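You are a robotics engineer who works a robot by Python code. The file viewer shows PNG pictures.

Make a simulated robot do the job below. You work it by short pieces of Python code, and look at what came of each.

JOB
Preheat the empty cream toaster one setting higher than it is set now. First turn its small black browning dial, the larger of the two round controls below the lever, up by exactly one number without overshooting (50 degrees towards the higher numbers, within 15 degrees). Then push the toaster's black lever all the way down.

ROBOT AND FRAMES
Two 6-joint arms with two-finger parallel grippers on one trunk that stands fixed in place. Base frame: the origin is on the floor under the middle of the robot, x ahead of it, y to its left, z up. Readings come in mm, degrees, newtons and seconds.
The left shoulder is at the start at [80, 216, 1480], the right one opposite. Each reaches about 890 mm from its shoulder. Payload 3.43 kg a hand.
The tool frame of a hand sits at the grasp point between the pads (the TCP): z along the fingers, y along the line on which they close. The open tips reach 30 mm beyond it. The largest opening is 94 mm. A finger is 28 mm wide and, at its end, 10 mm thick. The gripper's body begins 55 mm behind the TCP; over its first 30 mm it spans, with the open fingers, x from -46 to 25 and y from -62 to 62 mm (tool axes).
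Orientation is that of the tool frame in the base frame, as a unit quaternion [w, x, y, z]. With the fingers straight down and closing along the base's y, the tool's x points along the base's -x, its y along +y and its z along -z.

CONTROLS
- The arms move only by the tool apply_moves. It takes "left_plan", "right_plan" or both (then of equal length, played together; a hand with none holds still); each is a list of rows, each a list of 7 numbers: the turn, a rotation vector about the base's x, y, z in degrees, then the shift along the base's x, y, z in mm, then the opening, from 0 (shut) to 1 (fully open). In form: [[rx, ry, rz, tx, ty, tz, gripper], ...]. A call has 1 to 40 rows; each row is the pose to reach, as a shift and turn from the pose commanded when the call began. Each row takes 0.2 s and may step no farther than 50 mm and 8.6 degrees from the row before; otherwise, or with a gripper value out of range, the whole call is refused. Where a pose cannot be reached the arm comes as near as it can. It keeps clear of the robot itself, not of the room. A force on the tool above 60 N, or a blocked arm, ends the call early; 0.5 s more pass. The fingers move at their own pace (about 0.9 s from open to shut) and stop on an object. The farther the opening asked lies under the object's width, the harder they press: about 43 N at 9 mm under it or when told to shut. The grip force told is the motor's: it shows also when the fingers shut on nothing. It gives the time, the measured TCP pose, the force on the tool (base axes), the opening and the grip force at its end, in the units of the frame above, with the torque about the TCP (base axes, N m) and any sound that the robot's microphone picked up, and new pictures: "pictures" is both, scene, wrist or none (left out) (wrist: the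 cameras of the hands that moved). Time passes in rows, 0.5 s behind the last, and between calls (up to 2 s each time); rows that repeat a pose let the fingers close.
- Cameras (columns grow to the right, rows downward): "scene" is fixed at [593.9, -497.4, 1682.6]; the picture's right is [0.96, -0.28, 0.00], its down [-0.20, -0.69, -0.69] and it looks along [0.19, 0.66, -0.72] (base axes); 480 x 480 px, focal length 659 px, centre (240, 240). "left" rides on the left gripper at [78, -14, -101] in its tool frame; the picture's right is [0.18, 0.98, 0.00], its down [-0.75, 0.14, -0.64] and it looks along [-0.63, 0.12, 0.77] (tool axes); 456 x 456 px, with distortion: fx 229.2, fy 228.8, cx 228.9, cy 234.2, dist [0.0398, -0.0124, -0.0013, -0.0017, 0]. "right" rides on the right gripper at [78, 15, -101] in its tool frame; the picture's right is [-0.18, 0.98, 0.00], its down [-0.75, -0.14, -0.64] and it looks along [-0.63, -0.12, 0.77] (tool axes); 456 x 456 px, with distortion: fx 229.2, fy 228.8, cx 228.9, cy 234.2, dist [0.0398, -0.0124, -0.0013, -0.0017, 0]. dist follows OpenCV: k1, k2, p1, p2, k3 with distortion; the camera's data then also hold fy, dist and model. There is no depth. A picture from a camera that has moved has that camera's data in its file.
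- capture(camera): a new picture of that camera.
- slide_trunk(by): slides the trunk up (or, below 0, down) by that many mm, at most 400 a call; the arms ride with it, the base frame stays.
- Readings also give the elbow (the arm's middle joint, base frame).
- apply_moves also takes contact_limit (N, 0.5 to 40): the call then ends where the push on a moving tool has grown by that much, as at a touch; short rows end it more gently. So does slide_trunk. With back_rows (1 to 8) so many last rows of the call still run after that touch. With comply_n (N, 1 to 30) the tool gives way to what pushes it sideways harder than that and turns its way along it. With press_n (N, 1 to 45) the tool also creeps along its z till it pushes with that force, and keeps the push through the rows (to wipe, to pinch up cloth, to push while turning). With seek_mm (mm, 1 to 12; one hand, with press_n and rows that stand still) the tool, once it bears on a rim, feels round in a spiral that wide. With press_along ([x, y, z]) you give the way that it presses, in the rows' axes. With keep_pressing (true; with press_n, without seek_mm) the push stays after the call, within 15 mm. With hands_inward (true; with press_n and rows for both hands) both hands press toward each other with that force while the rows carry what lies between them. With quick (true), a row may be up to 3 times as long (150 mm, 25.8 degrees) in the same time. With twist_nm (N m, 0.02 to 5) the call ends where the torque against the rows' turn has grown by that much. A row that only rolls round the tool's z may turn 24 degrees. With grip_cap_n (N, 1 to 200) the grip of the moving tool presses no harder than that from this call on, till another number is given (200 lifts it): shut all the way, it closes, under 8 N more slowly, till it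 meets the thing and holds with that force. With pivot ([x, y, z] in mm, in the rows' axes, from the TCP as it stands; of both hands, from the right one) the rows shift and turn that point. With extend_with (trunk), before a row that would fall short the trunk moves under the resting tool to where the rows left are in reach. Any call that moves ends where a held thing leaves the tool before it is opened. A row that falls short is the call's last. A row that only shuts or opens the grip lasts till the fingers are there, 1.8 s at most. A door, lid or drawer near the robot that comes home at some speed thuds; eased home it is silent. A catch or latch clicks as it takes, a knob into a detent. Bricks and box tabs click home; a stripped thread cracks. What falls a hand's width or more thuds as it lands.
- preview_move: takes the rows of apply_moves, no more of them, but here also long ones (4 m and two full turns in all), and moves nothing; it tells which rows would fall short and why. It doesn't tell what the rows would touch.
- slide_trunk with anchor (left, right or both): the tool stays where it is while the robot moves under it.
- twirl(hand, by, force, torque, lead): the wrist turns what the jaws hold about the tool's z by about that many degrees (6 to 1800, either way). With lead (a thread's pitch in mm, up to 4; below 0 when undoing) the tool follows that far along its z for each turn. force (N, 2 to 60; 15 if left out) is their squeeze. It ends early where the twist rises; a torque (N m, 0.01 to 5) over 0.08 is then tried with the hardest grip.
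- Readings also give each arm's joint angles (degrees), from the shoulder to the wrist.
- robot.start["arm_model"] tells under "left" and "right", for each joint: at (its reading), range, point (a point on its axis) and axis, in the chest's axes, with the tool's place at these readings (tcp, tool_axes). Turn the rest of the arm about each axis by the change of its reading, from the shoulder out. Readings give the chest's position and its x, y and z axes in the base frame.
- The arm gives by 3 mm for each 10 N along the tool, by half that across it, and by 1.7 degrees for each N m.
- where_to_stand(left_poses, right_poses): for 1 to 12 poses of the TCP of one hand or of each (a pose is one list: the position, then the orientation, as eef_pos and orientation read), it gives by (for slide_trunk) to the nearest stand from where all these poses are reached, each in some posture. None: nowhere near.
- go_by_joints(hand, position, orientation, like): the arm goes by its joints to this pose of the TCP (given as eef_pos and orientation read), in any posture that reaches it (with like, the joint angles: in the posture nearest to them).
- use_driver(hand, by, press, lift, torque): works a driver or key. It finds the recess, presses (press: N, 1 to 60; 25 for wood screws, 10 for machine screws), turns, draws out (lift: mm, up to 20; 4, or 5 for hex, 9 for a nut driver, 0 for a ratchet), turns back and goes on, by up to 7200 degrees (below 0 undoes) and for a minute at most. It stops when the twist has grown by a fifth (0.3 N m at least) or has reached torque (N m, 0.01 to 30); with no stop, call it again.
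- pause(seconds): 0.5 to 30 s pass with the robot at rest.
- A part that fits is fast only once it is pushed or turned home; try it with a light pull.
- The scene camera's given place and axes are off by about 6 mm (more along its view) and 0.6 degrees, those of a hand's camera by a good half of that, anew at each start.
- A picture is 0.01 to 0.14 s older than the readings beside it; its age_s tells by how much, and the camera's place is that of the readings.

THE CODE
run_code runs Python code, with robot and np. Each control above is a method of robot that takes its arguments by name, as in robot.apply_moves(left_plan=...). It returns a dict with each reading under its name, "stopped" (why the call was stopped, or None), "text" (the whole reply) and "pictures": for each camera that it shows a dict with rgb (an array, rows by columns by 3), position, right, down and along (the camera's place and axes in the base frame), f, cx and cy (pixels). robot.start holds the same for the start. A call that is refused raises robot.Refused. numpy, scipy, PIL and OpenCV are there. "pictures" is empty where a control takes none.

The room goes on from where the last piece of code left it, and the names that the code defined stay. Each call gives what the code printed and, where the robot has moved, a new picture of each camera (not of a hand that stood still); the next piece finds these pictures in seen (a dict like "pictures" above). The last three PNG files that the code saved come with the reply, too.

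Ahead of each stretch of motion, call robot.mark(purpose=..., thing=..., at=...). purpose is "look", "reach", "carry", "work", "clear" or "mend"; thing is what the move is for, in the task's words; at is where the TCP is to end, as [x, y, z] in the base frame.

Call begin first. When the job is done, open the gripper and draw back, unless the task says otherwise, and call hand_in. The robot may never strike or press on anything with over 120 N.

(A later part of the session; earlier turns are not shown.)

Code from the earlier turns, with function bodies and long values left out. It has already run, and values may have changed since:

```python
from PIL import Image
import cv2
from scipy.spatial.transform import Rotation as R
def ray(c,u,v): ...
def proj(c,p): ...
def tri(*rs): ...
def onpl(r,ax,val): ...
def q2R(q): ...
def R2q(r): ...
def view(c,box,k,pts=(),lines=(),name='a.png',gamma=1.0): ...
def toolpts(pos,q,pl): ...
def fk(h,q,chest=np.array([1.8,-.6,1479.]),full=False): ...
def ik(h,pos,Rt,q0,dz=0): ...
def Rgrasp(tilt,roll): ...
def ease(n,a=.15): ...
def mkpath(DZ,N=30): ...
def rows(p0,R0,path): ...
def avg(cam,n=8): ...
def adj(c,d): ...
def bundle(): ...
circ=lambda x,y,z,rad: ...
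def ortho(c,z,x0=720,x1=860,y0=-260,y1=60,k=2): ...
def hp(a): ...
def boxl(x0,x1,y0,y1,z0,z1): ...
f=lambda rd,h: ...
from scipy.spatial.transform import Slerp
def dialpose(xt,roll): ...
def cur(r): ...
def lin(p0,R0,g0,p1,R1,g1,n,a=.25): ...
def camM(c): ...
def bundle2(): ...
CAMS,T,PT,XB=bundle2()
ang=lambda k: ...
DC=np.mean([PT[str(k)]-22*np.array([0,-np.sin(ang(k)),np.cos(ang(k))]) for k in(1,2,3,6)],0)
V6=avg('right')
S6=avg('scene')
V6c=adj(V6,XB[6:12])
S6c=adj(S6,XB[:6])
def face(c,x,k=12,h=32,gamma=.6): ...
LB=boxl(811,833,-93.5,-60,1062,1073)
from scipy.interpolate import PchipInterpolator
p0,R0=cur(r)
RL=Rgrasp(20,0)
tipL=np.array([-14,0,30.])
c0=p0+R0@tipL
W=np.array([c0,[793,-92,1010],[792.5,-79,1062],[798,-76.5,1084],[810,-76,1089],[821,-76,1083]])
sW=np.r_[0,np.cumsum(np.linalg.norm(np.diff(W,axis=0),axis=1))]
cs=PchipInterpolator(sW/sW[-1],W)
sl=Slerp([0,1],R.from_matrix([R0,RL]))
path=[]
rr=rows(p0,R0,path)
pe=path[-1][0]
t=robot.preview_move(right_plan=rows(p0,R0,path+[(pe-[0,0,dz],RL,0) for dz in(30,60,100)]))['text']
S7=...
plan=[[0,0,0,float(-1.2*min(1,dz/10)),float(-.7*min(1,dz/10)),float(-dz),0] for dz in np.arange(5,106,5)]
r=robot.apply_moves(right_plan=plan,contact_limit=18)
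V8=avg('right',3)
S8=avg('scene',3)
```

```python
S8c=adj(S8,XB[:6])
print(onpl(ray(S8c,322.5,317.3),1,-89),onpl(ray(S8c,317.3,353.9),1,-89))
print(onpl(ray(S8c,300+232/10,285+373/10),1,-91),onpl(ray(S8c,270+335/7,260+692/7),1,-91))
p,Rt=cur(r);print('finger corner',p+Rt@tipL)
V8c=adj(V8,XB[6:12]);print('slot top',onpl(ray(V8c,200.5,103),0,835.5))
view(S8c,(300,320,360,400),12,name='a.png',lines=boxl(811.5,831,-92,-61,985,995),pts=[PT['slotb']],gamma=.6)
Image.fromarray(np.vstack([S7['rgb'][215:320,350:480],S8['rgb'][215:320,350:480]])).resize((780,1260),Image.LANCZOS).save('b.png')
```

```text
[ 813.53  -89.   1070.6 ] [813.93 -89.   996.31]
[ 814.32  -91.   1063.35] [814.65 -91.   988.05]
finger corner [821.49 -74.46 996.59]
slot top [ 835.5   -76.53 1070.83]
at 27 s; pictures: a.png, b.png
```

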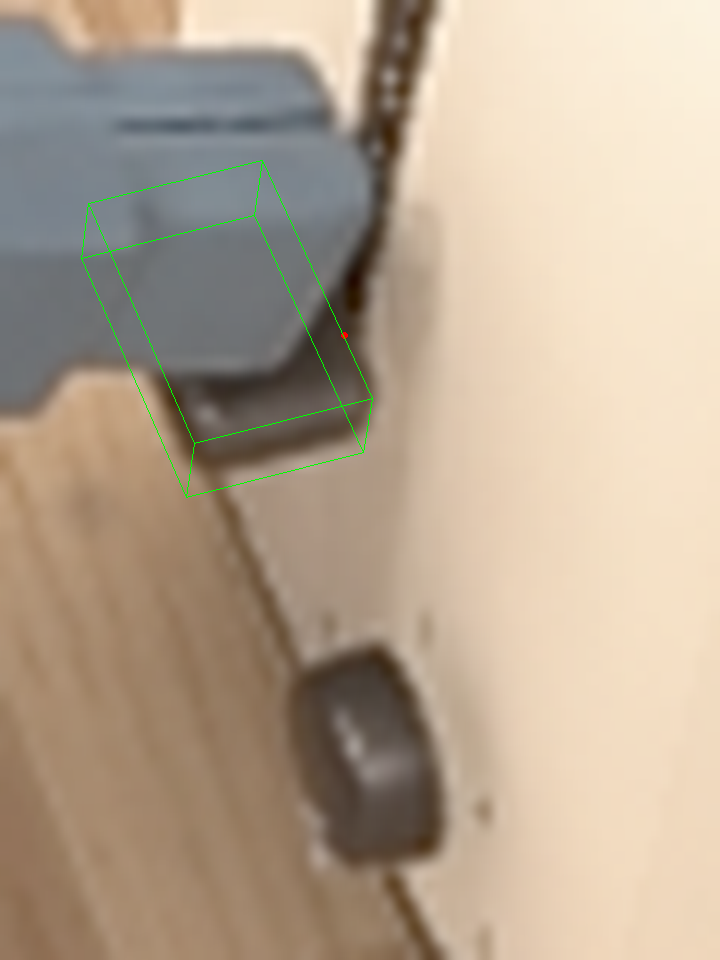

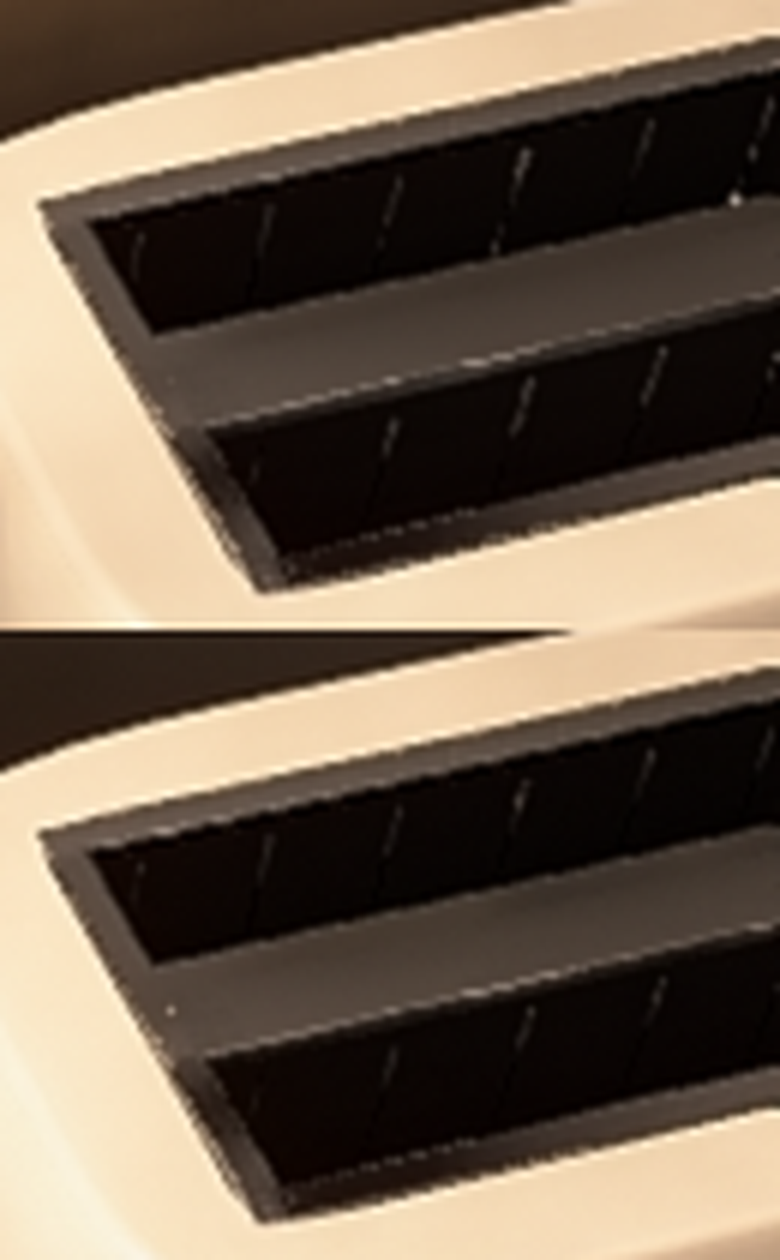

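```python
robot.mark(purpose='clear',thing="toaster's black lever",at=[722.,-100.,1045.])
r=robot.apply_moves(right_plan=[[0,0,0,0,0,5,0],[0,0,0,-2,0,14,0]]);print(r['text']);r9=r
S9=avg('scene',3)
view(S9,(270,260,370,420),7,name='b.png',gamma=.7)
```

```text
time_s: 27.5
left_eef_pos: [666.0, 66.9, 970.3]
left_orientation: [-0.001, 0.0, 1.0, 0.0]
left_wrist_force: [0.4, -0.6, -0.2]
left_ft_torque: [0.02, 0.05, -0.02]
left_gripper_width: 94.0
left_finger_force: 0.1
left_joint angles: [-14.3, 49.6, 0.0, 65.5, 0.0, -115.1, 14.3]
left_elbow: [372.2, 139.5, 1073.7]
right_eef_pos: [794.0, -75.6, 1031.2]
right_orientation: [-0.001, 0.818, 0.002, 0.576]
right_wrist_force: [-0.2, -0.3, -0.3]
right_ft_torque: [0.0, 0.03, 0.0]
right_gripper_width: 0.0
right_finger_force: 0.1
right_joint angles: [-14.9, 34.5, 0.0, 80.3, -19.2, -46.8, -161.6]
right_elbow: [305.8, -154.2, 1003.5]
right joints allow a turn about the tool's z of: [330.0, -10.0]
trunk travel left (down, up): [-612.0, 228.0]
chest position: [0.9, -0.2, 1281.0]
chest axes: [[1.0, 0.0, -0.0004], [0.0, 1.0, 0.0], [0.0004, 0.0, 1.0]]
at 28 s; pictures: scene, right, b.png
```

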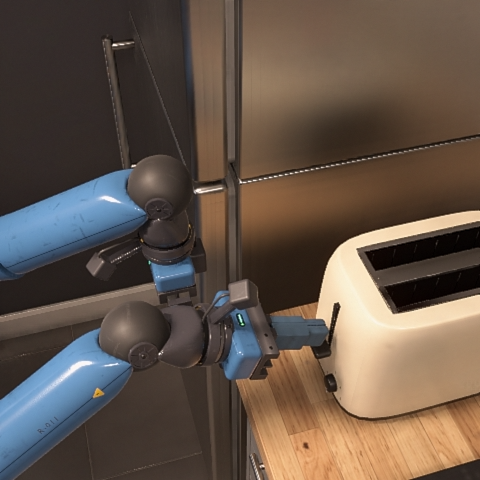

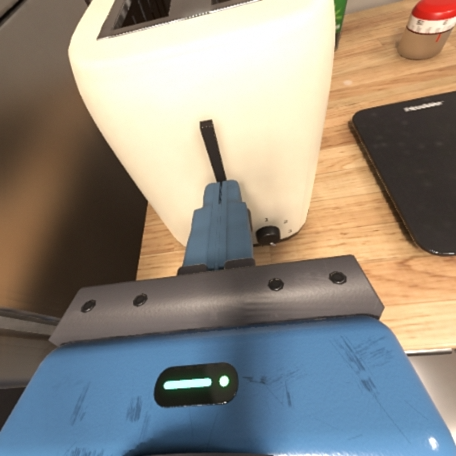

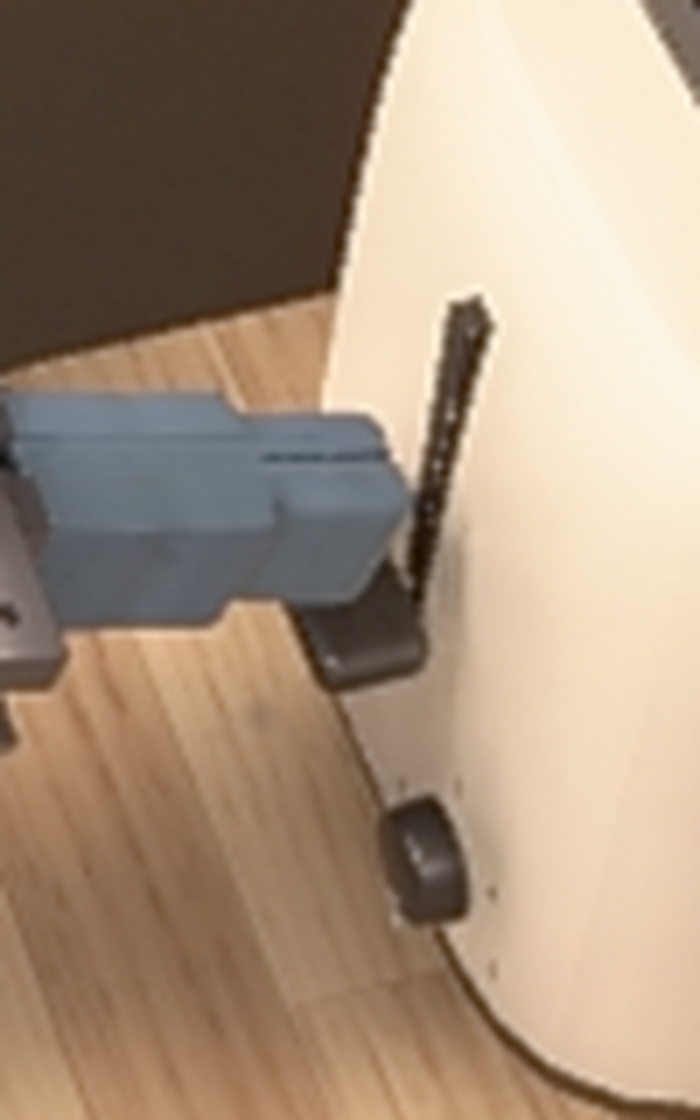

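```python
d=np.array([-72,-24.5,14.])
plan=[[0,0,0,*map(float,d*s),float(min(1,1.2*s))] for s in(.15,.4,.68,.9,1)]
t=robot.preview_move(right_plan=plan)['text'];print(t)
if 'every row' in t:
    r=robot.apply_moves(right_plan=plan);print(r['text'])
    V10=avg('right',3);S10=avg('scene',3)
    view(V10,(160,90,290,230),7,name='a.png',gamma=.7)
    Image.fromarray(np.hstack([face(CAMS['V2'],823.5),face(adj(V10,XB[6:12]),823.5)])).save('b.png')
    view(S10,(270,260,370,420),7,name='c.png',gamma=.7)
```

```text
every row is in reach
time_s: 28.9
left_eef_pos: [665.9, 66.8, 970.3]
left_orientation: [-0.001, 0.0, 1.0, 0.0]
left_wrist_force: [0.6, 0.0, -0.3]
left_ft_torque: [-0.02, -0.03, 0.02]
left_gripper_width: 94.0
left_finger_force: 0.0
left_joint angles: [-14.3, 49.7, 0.0, 65.4, 0.0, -115.1, 14.3]
left_elbow: [372.2, 139.5, 1073.7]
right_eef_pos: [722.6, -100.1, 1045.3]
right_orientation: [0.001, 0.818, 0.0, 0.575]
right_wrist_force: [0.6, 0.5, 0.3]
right_ft_torque: [-0.02, 0.02, 0.02]
right_gripper_width: 93.8
right_finger_force: 0.1
right_joint angles: [-14.4, 24.3, 0.0, 100.6, -16.4, -56.5, -165.9]
right_elbow: [259.4, -168.9, 962.4]
right joints allow a turn about the tool's z of: [330.0, 0.0]
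trunk travel left (down, up): [-612.0, 228.0]
chest position: [0.8, -0.3, 1281.0]
chest axes: [[1.0, 0.0, -0.0002], [0.0, 1.0, 0.0001], [0.0002, -0.0001, 1.0]]
at 29 s; pictures: scene, right, a.png, b.png, c.png
```

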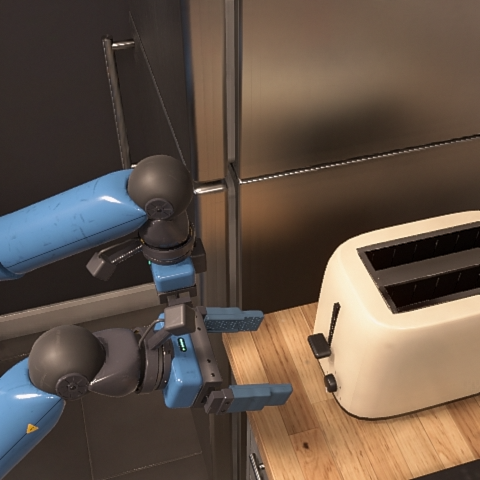

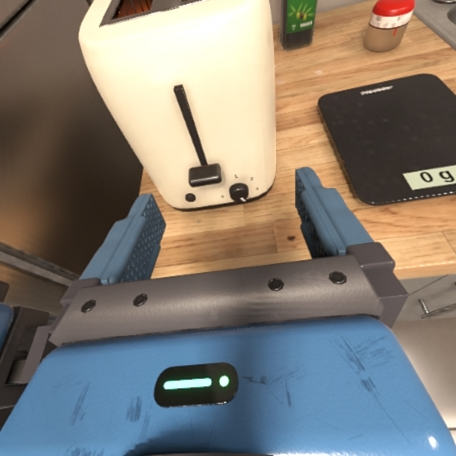

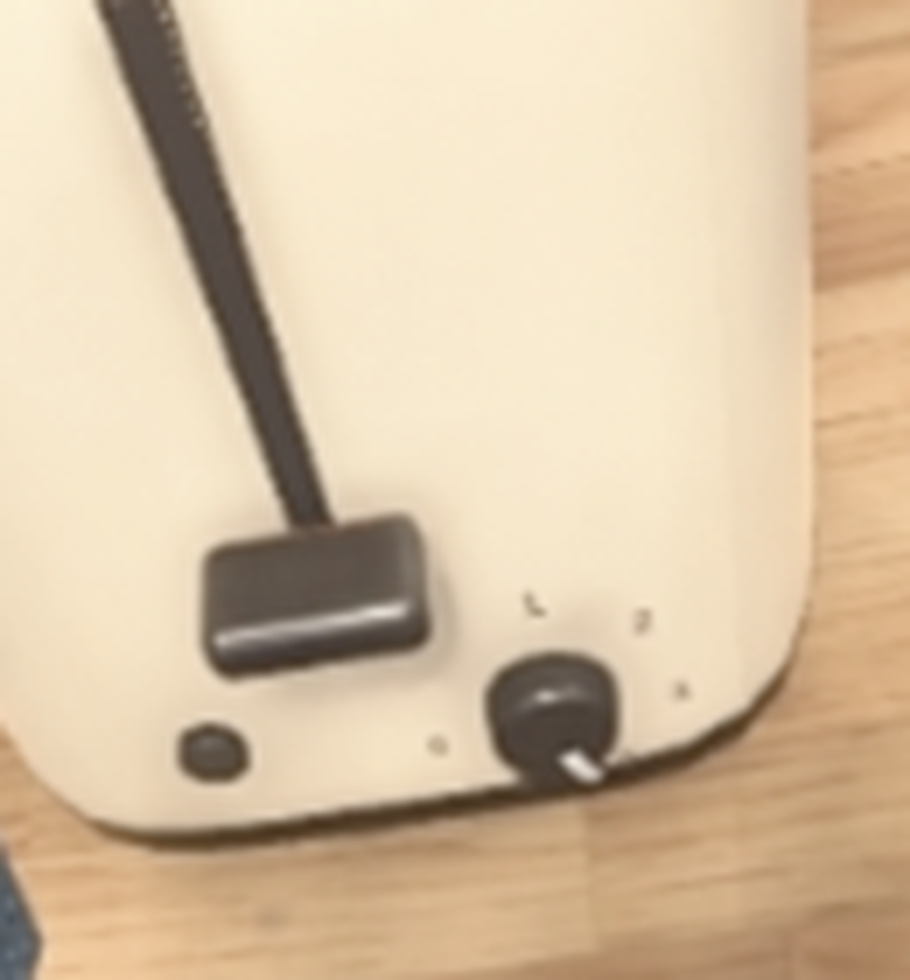

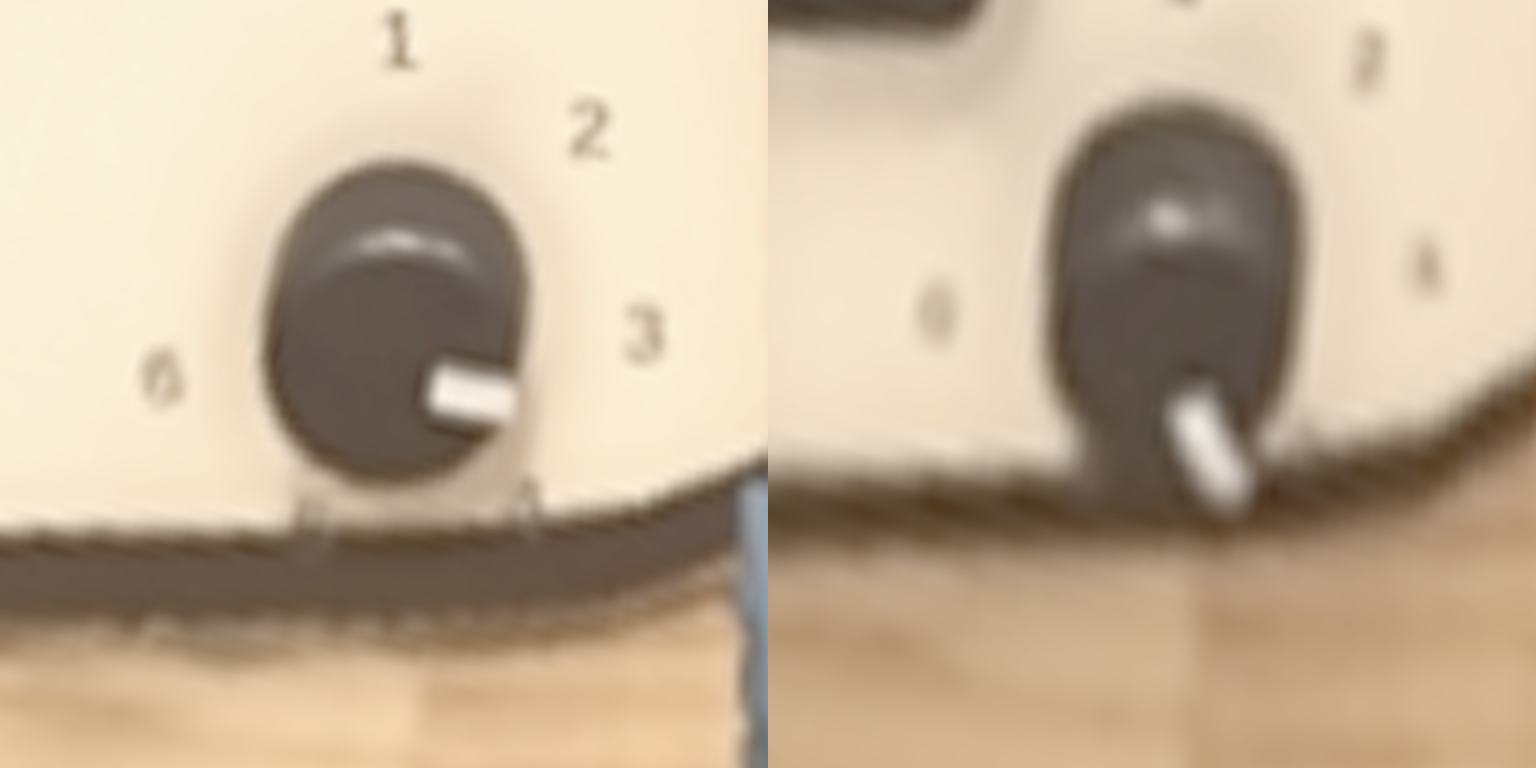

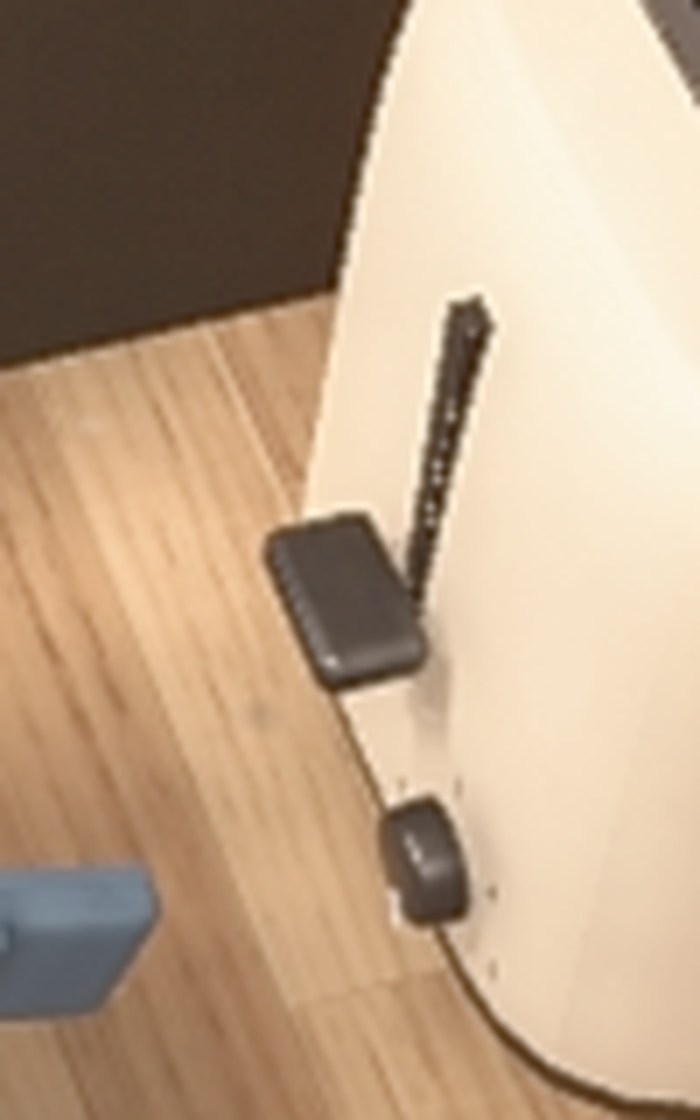

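Request:
hand_in()

```text
Handed in.
```

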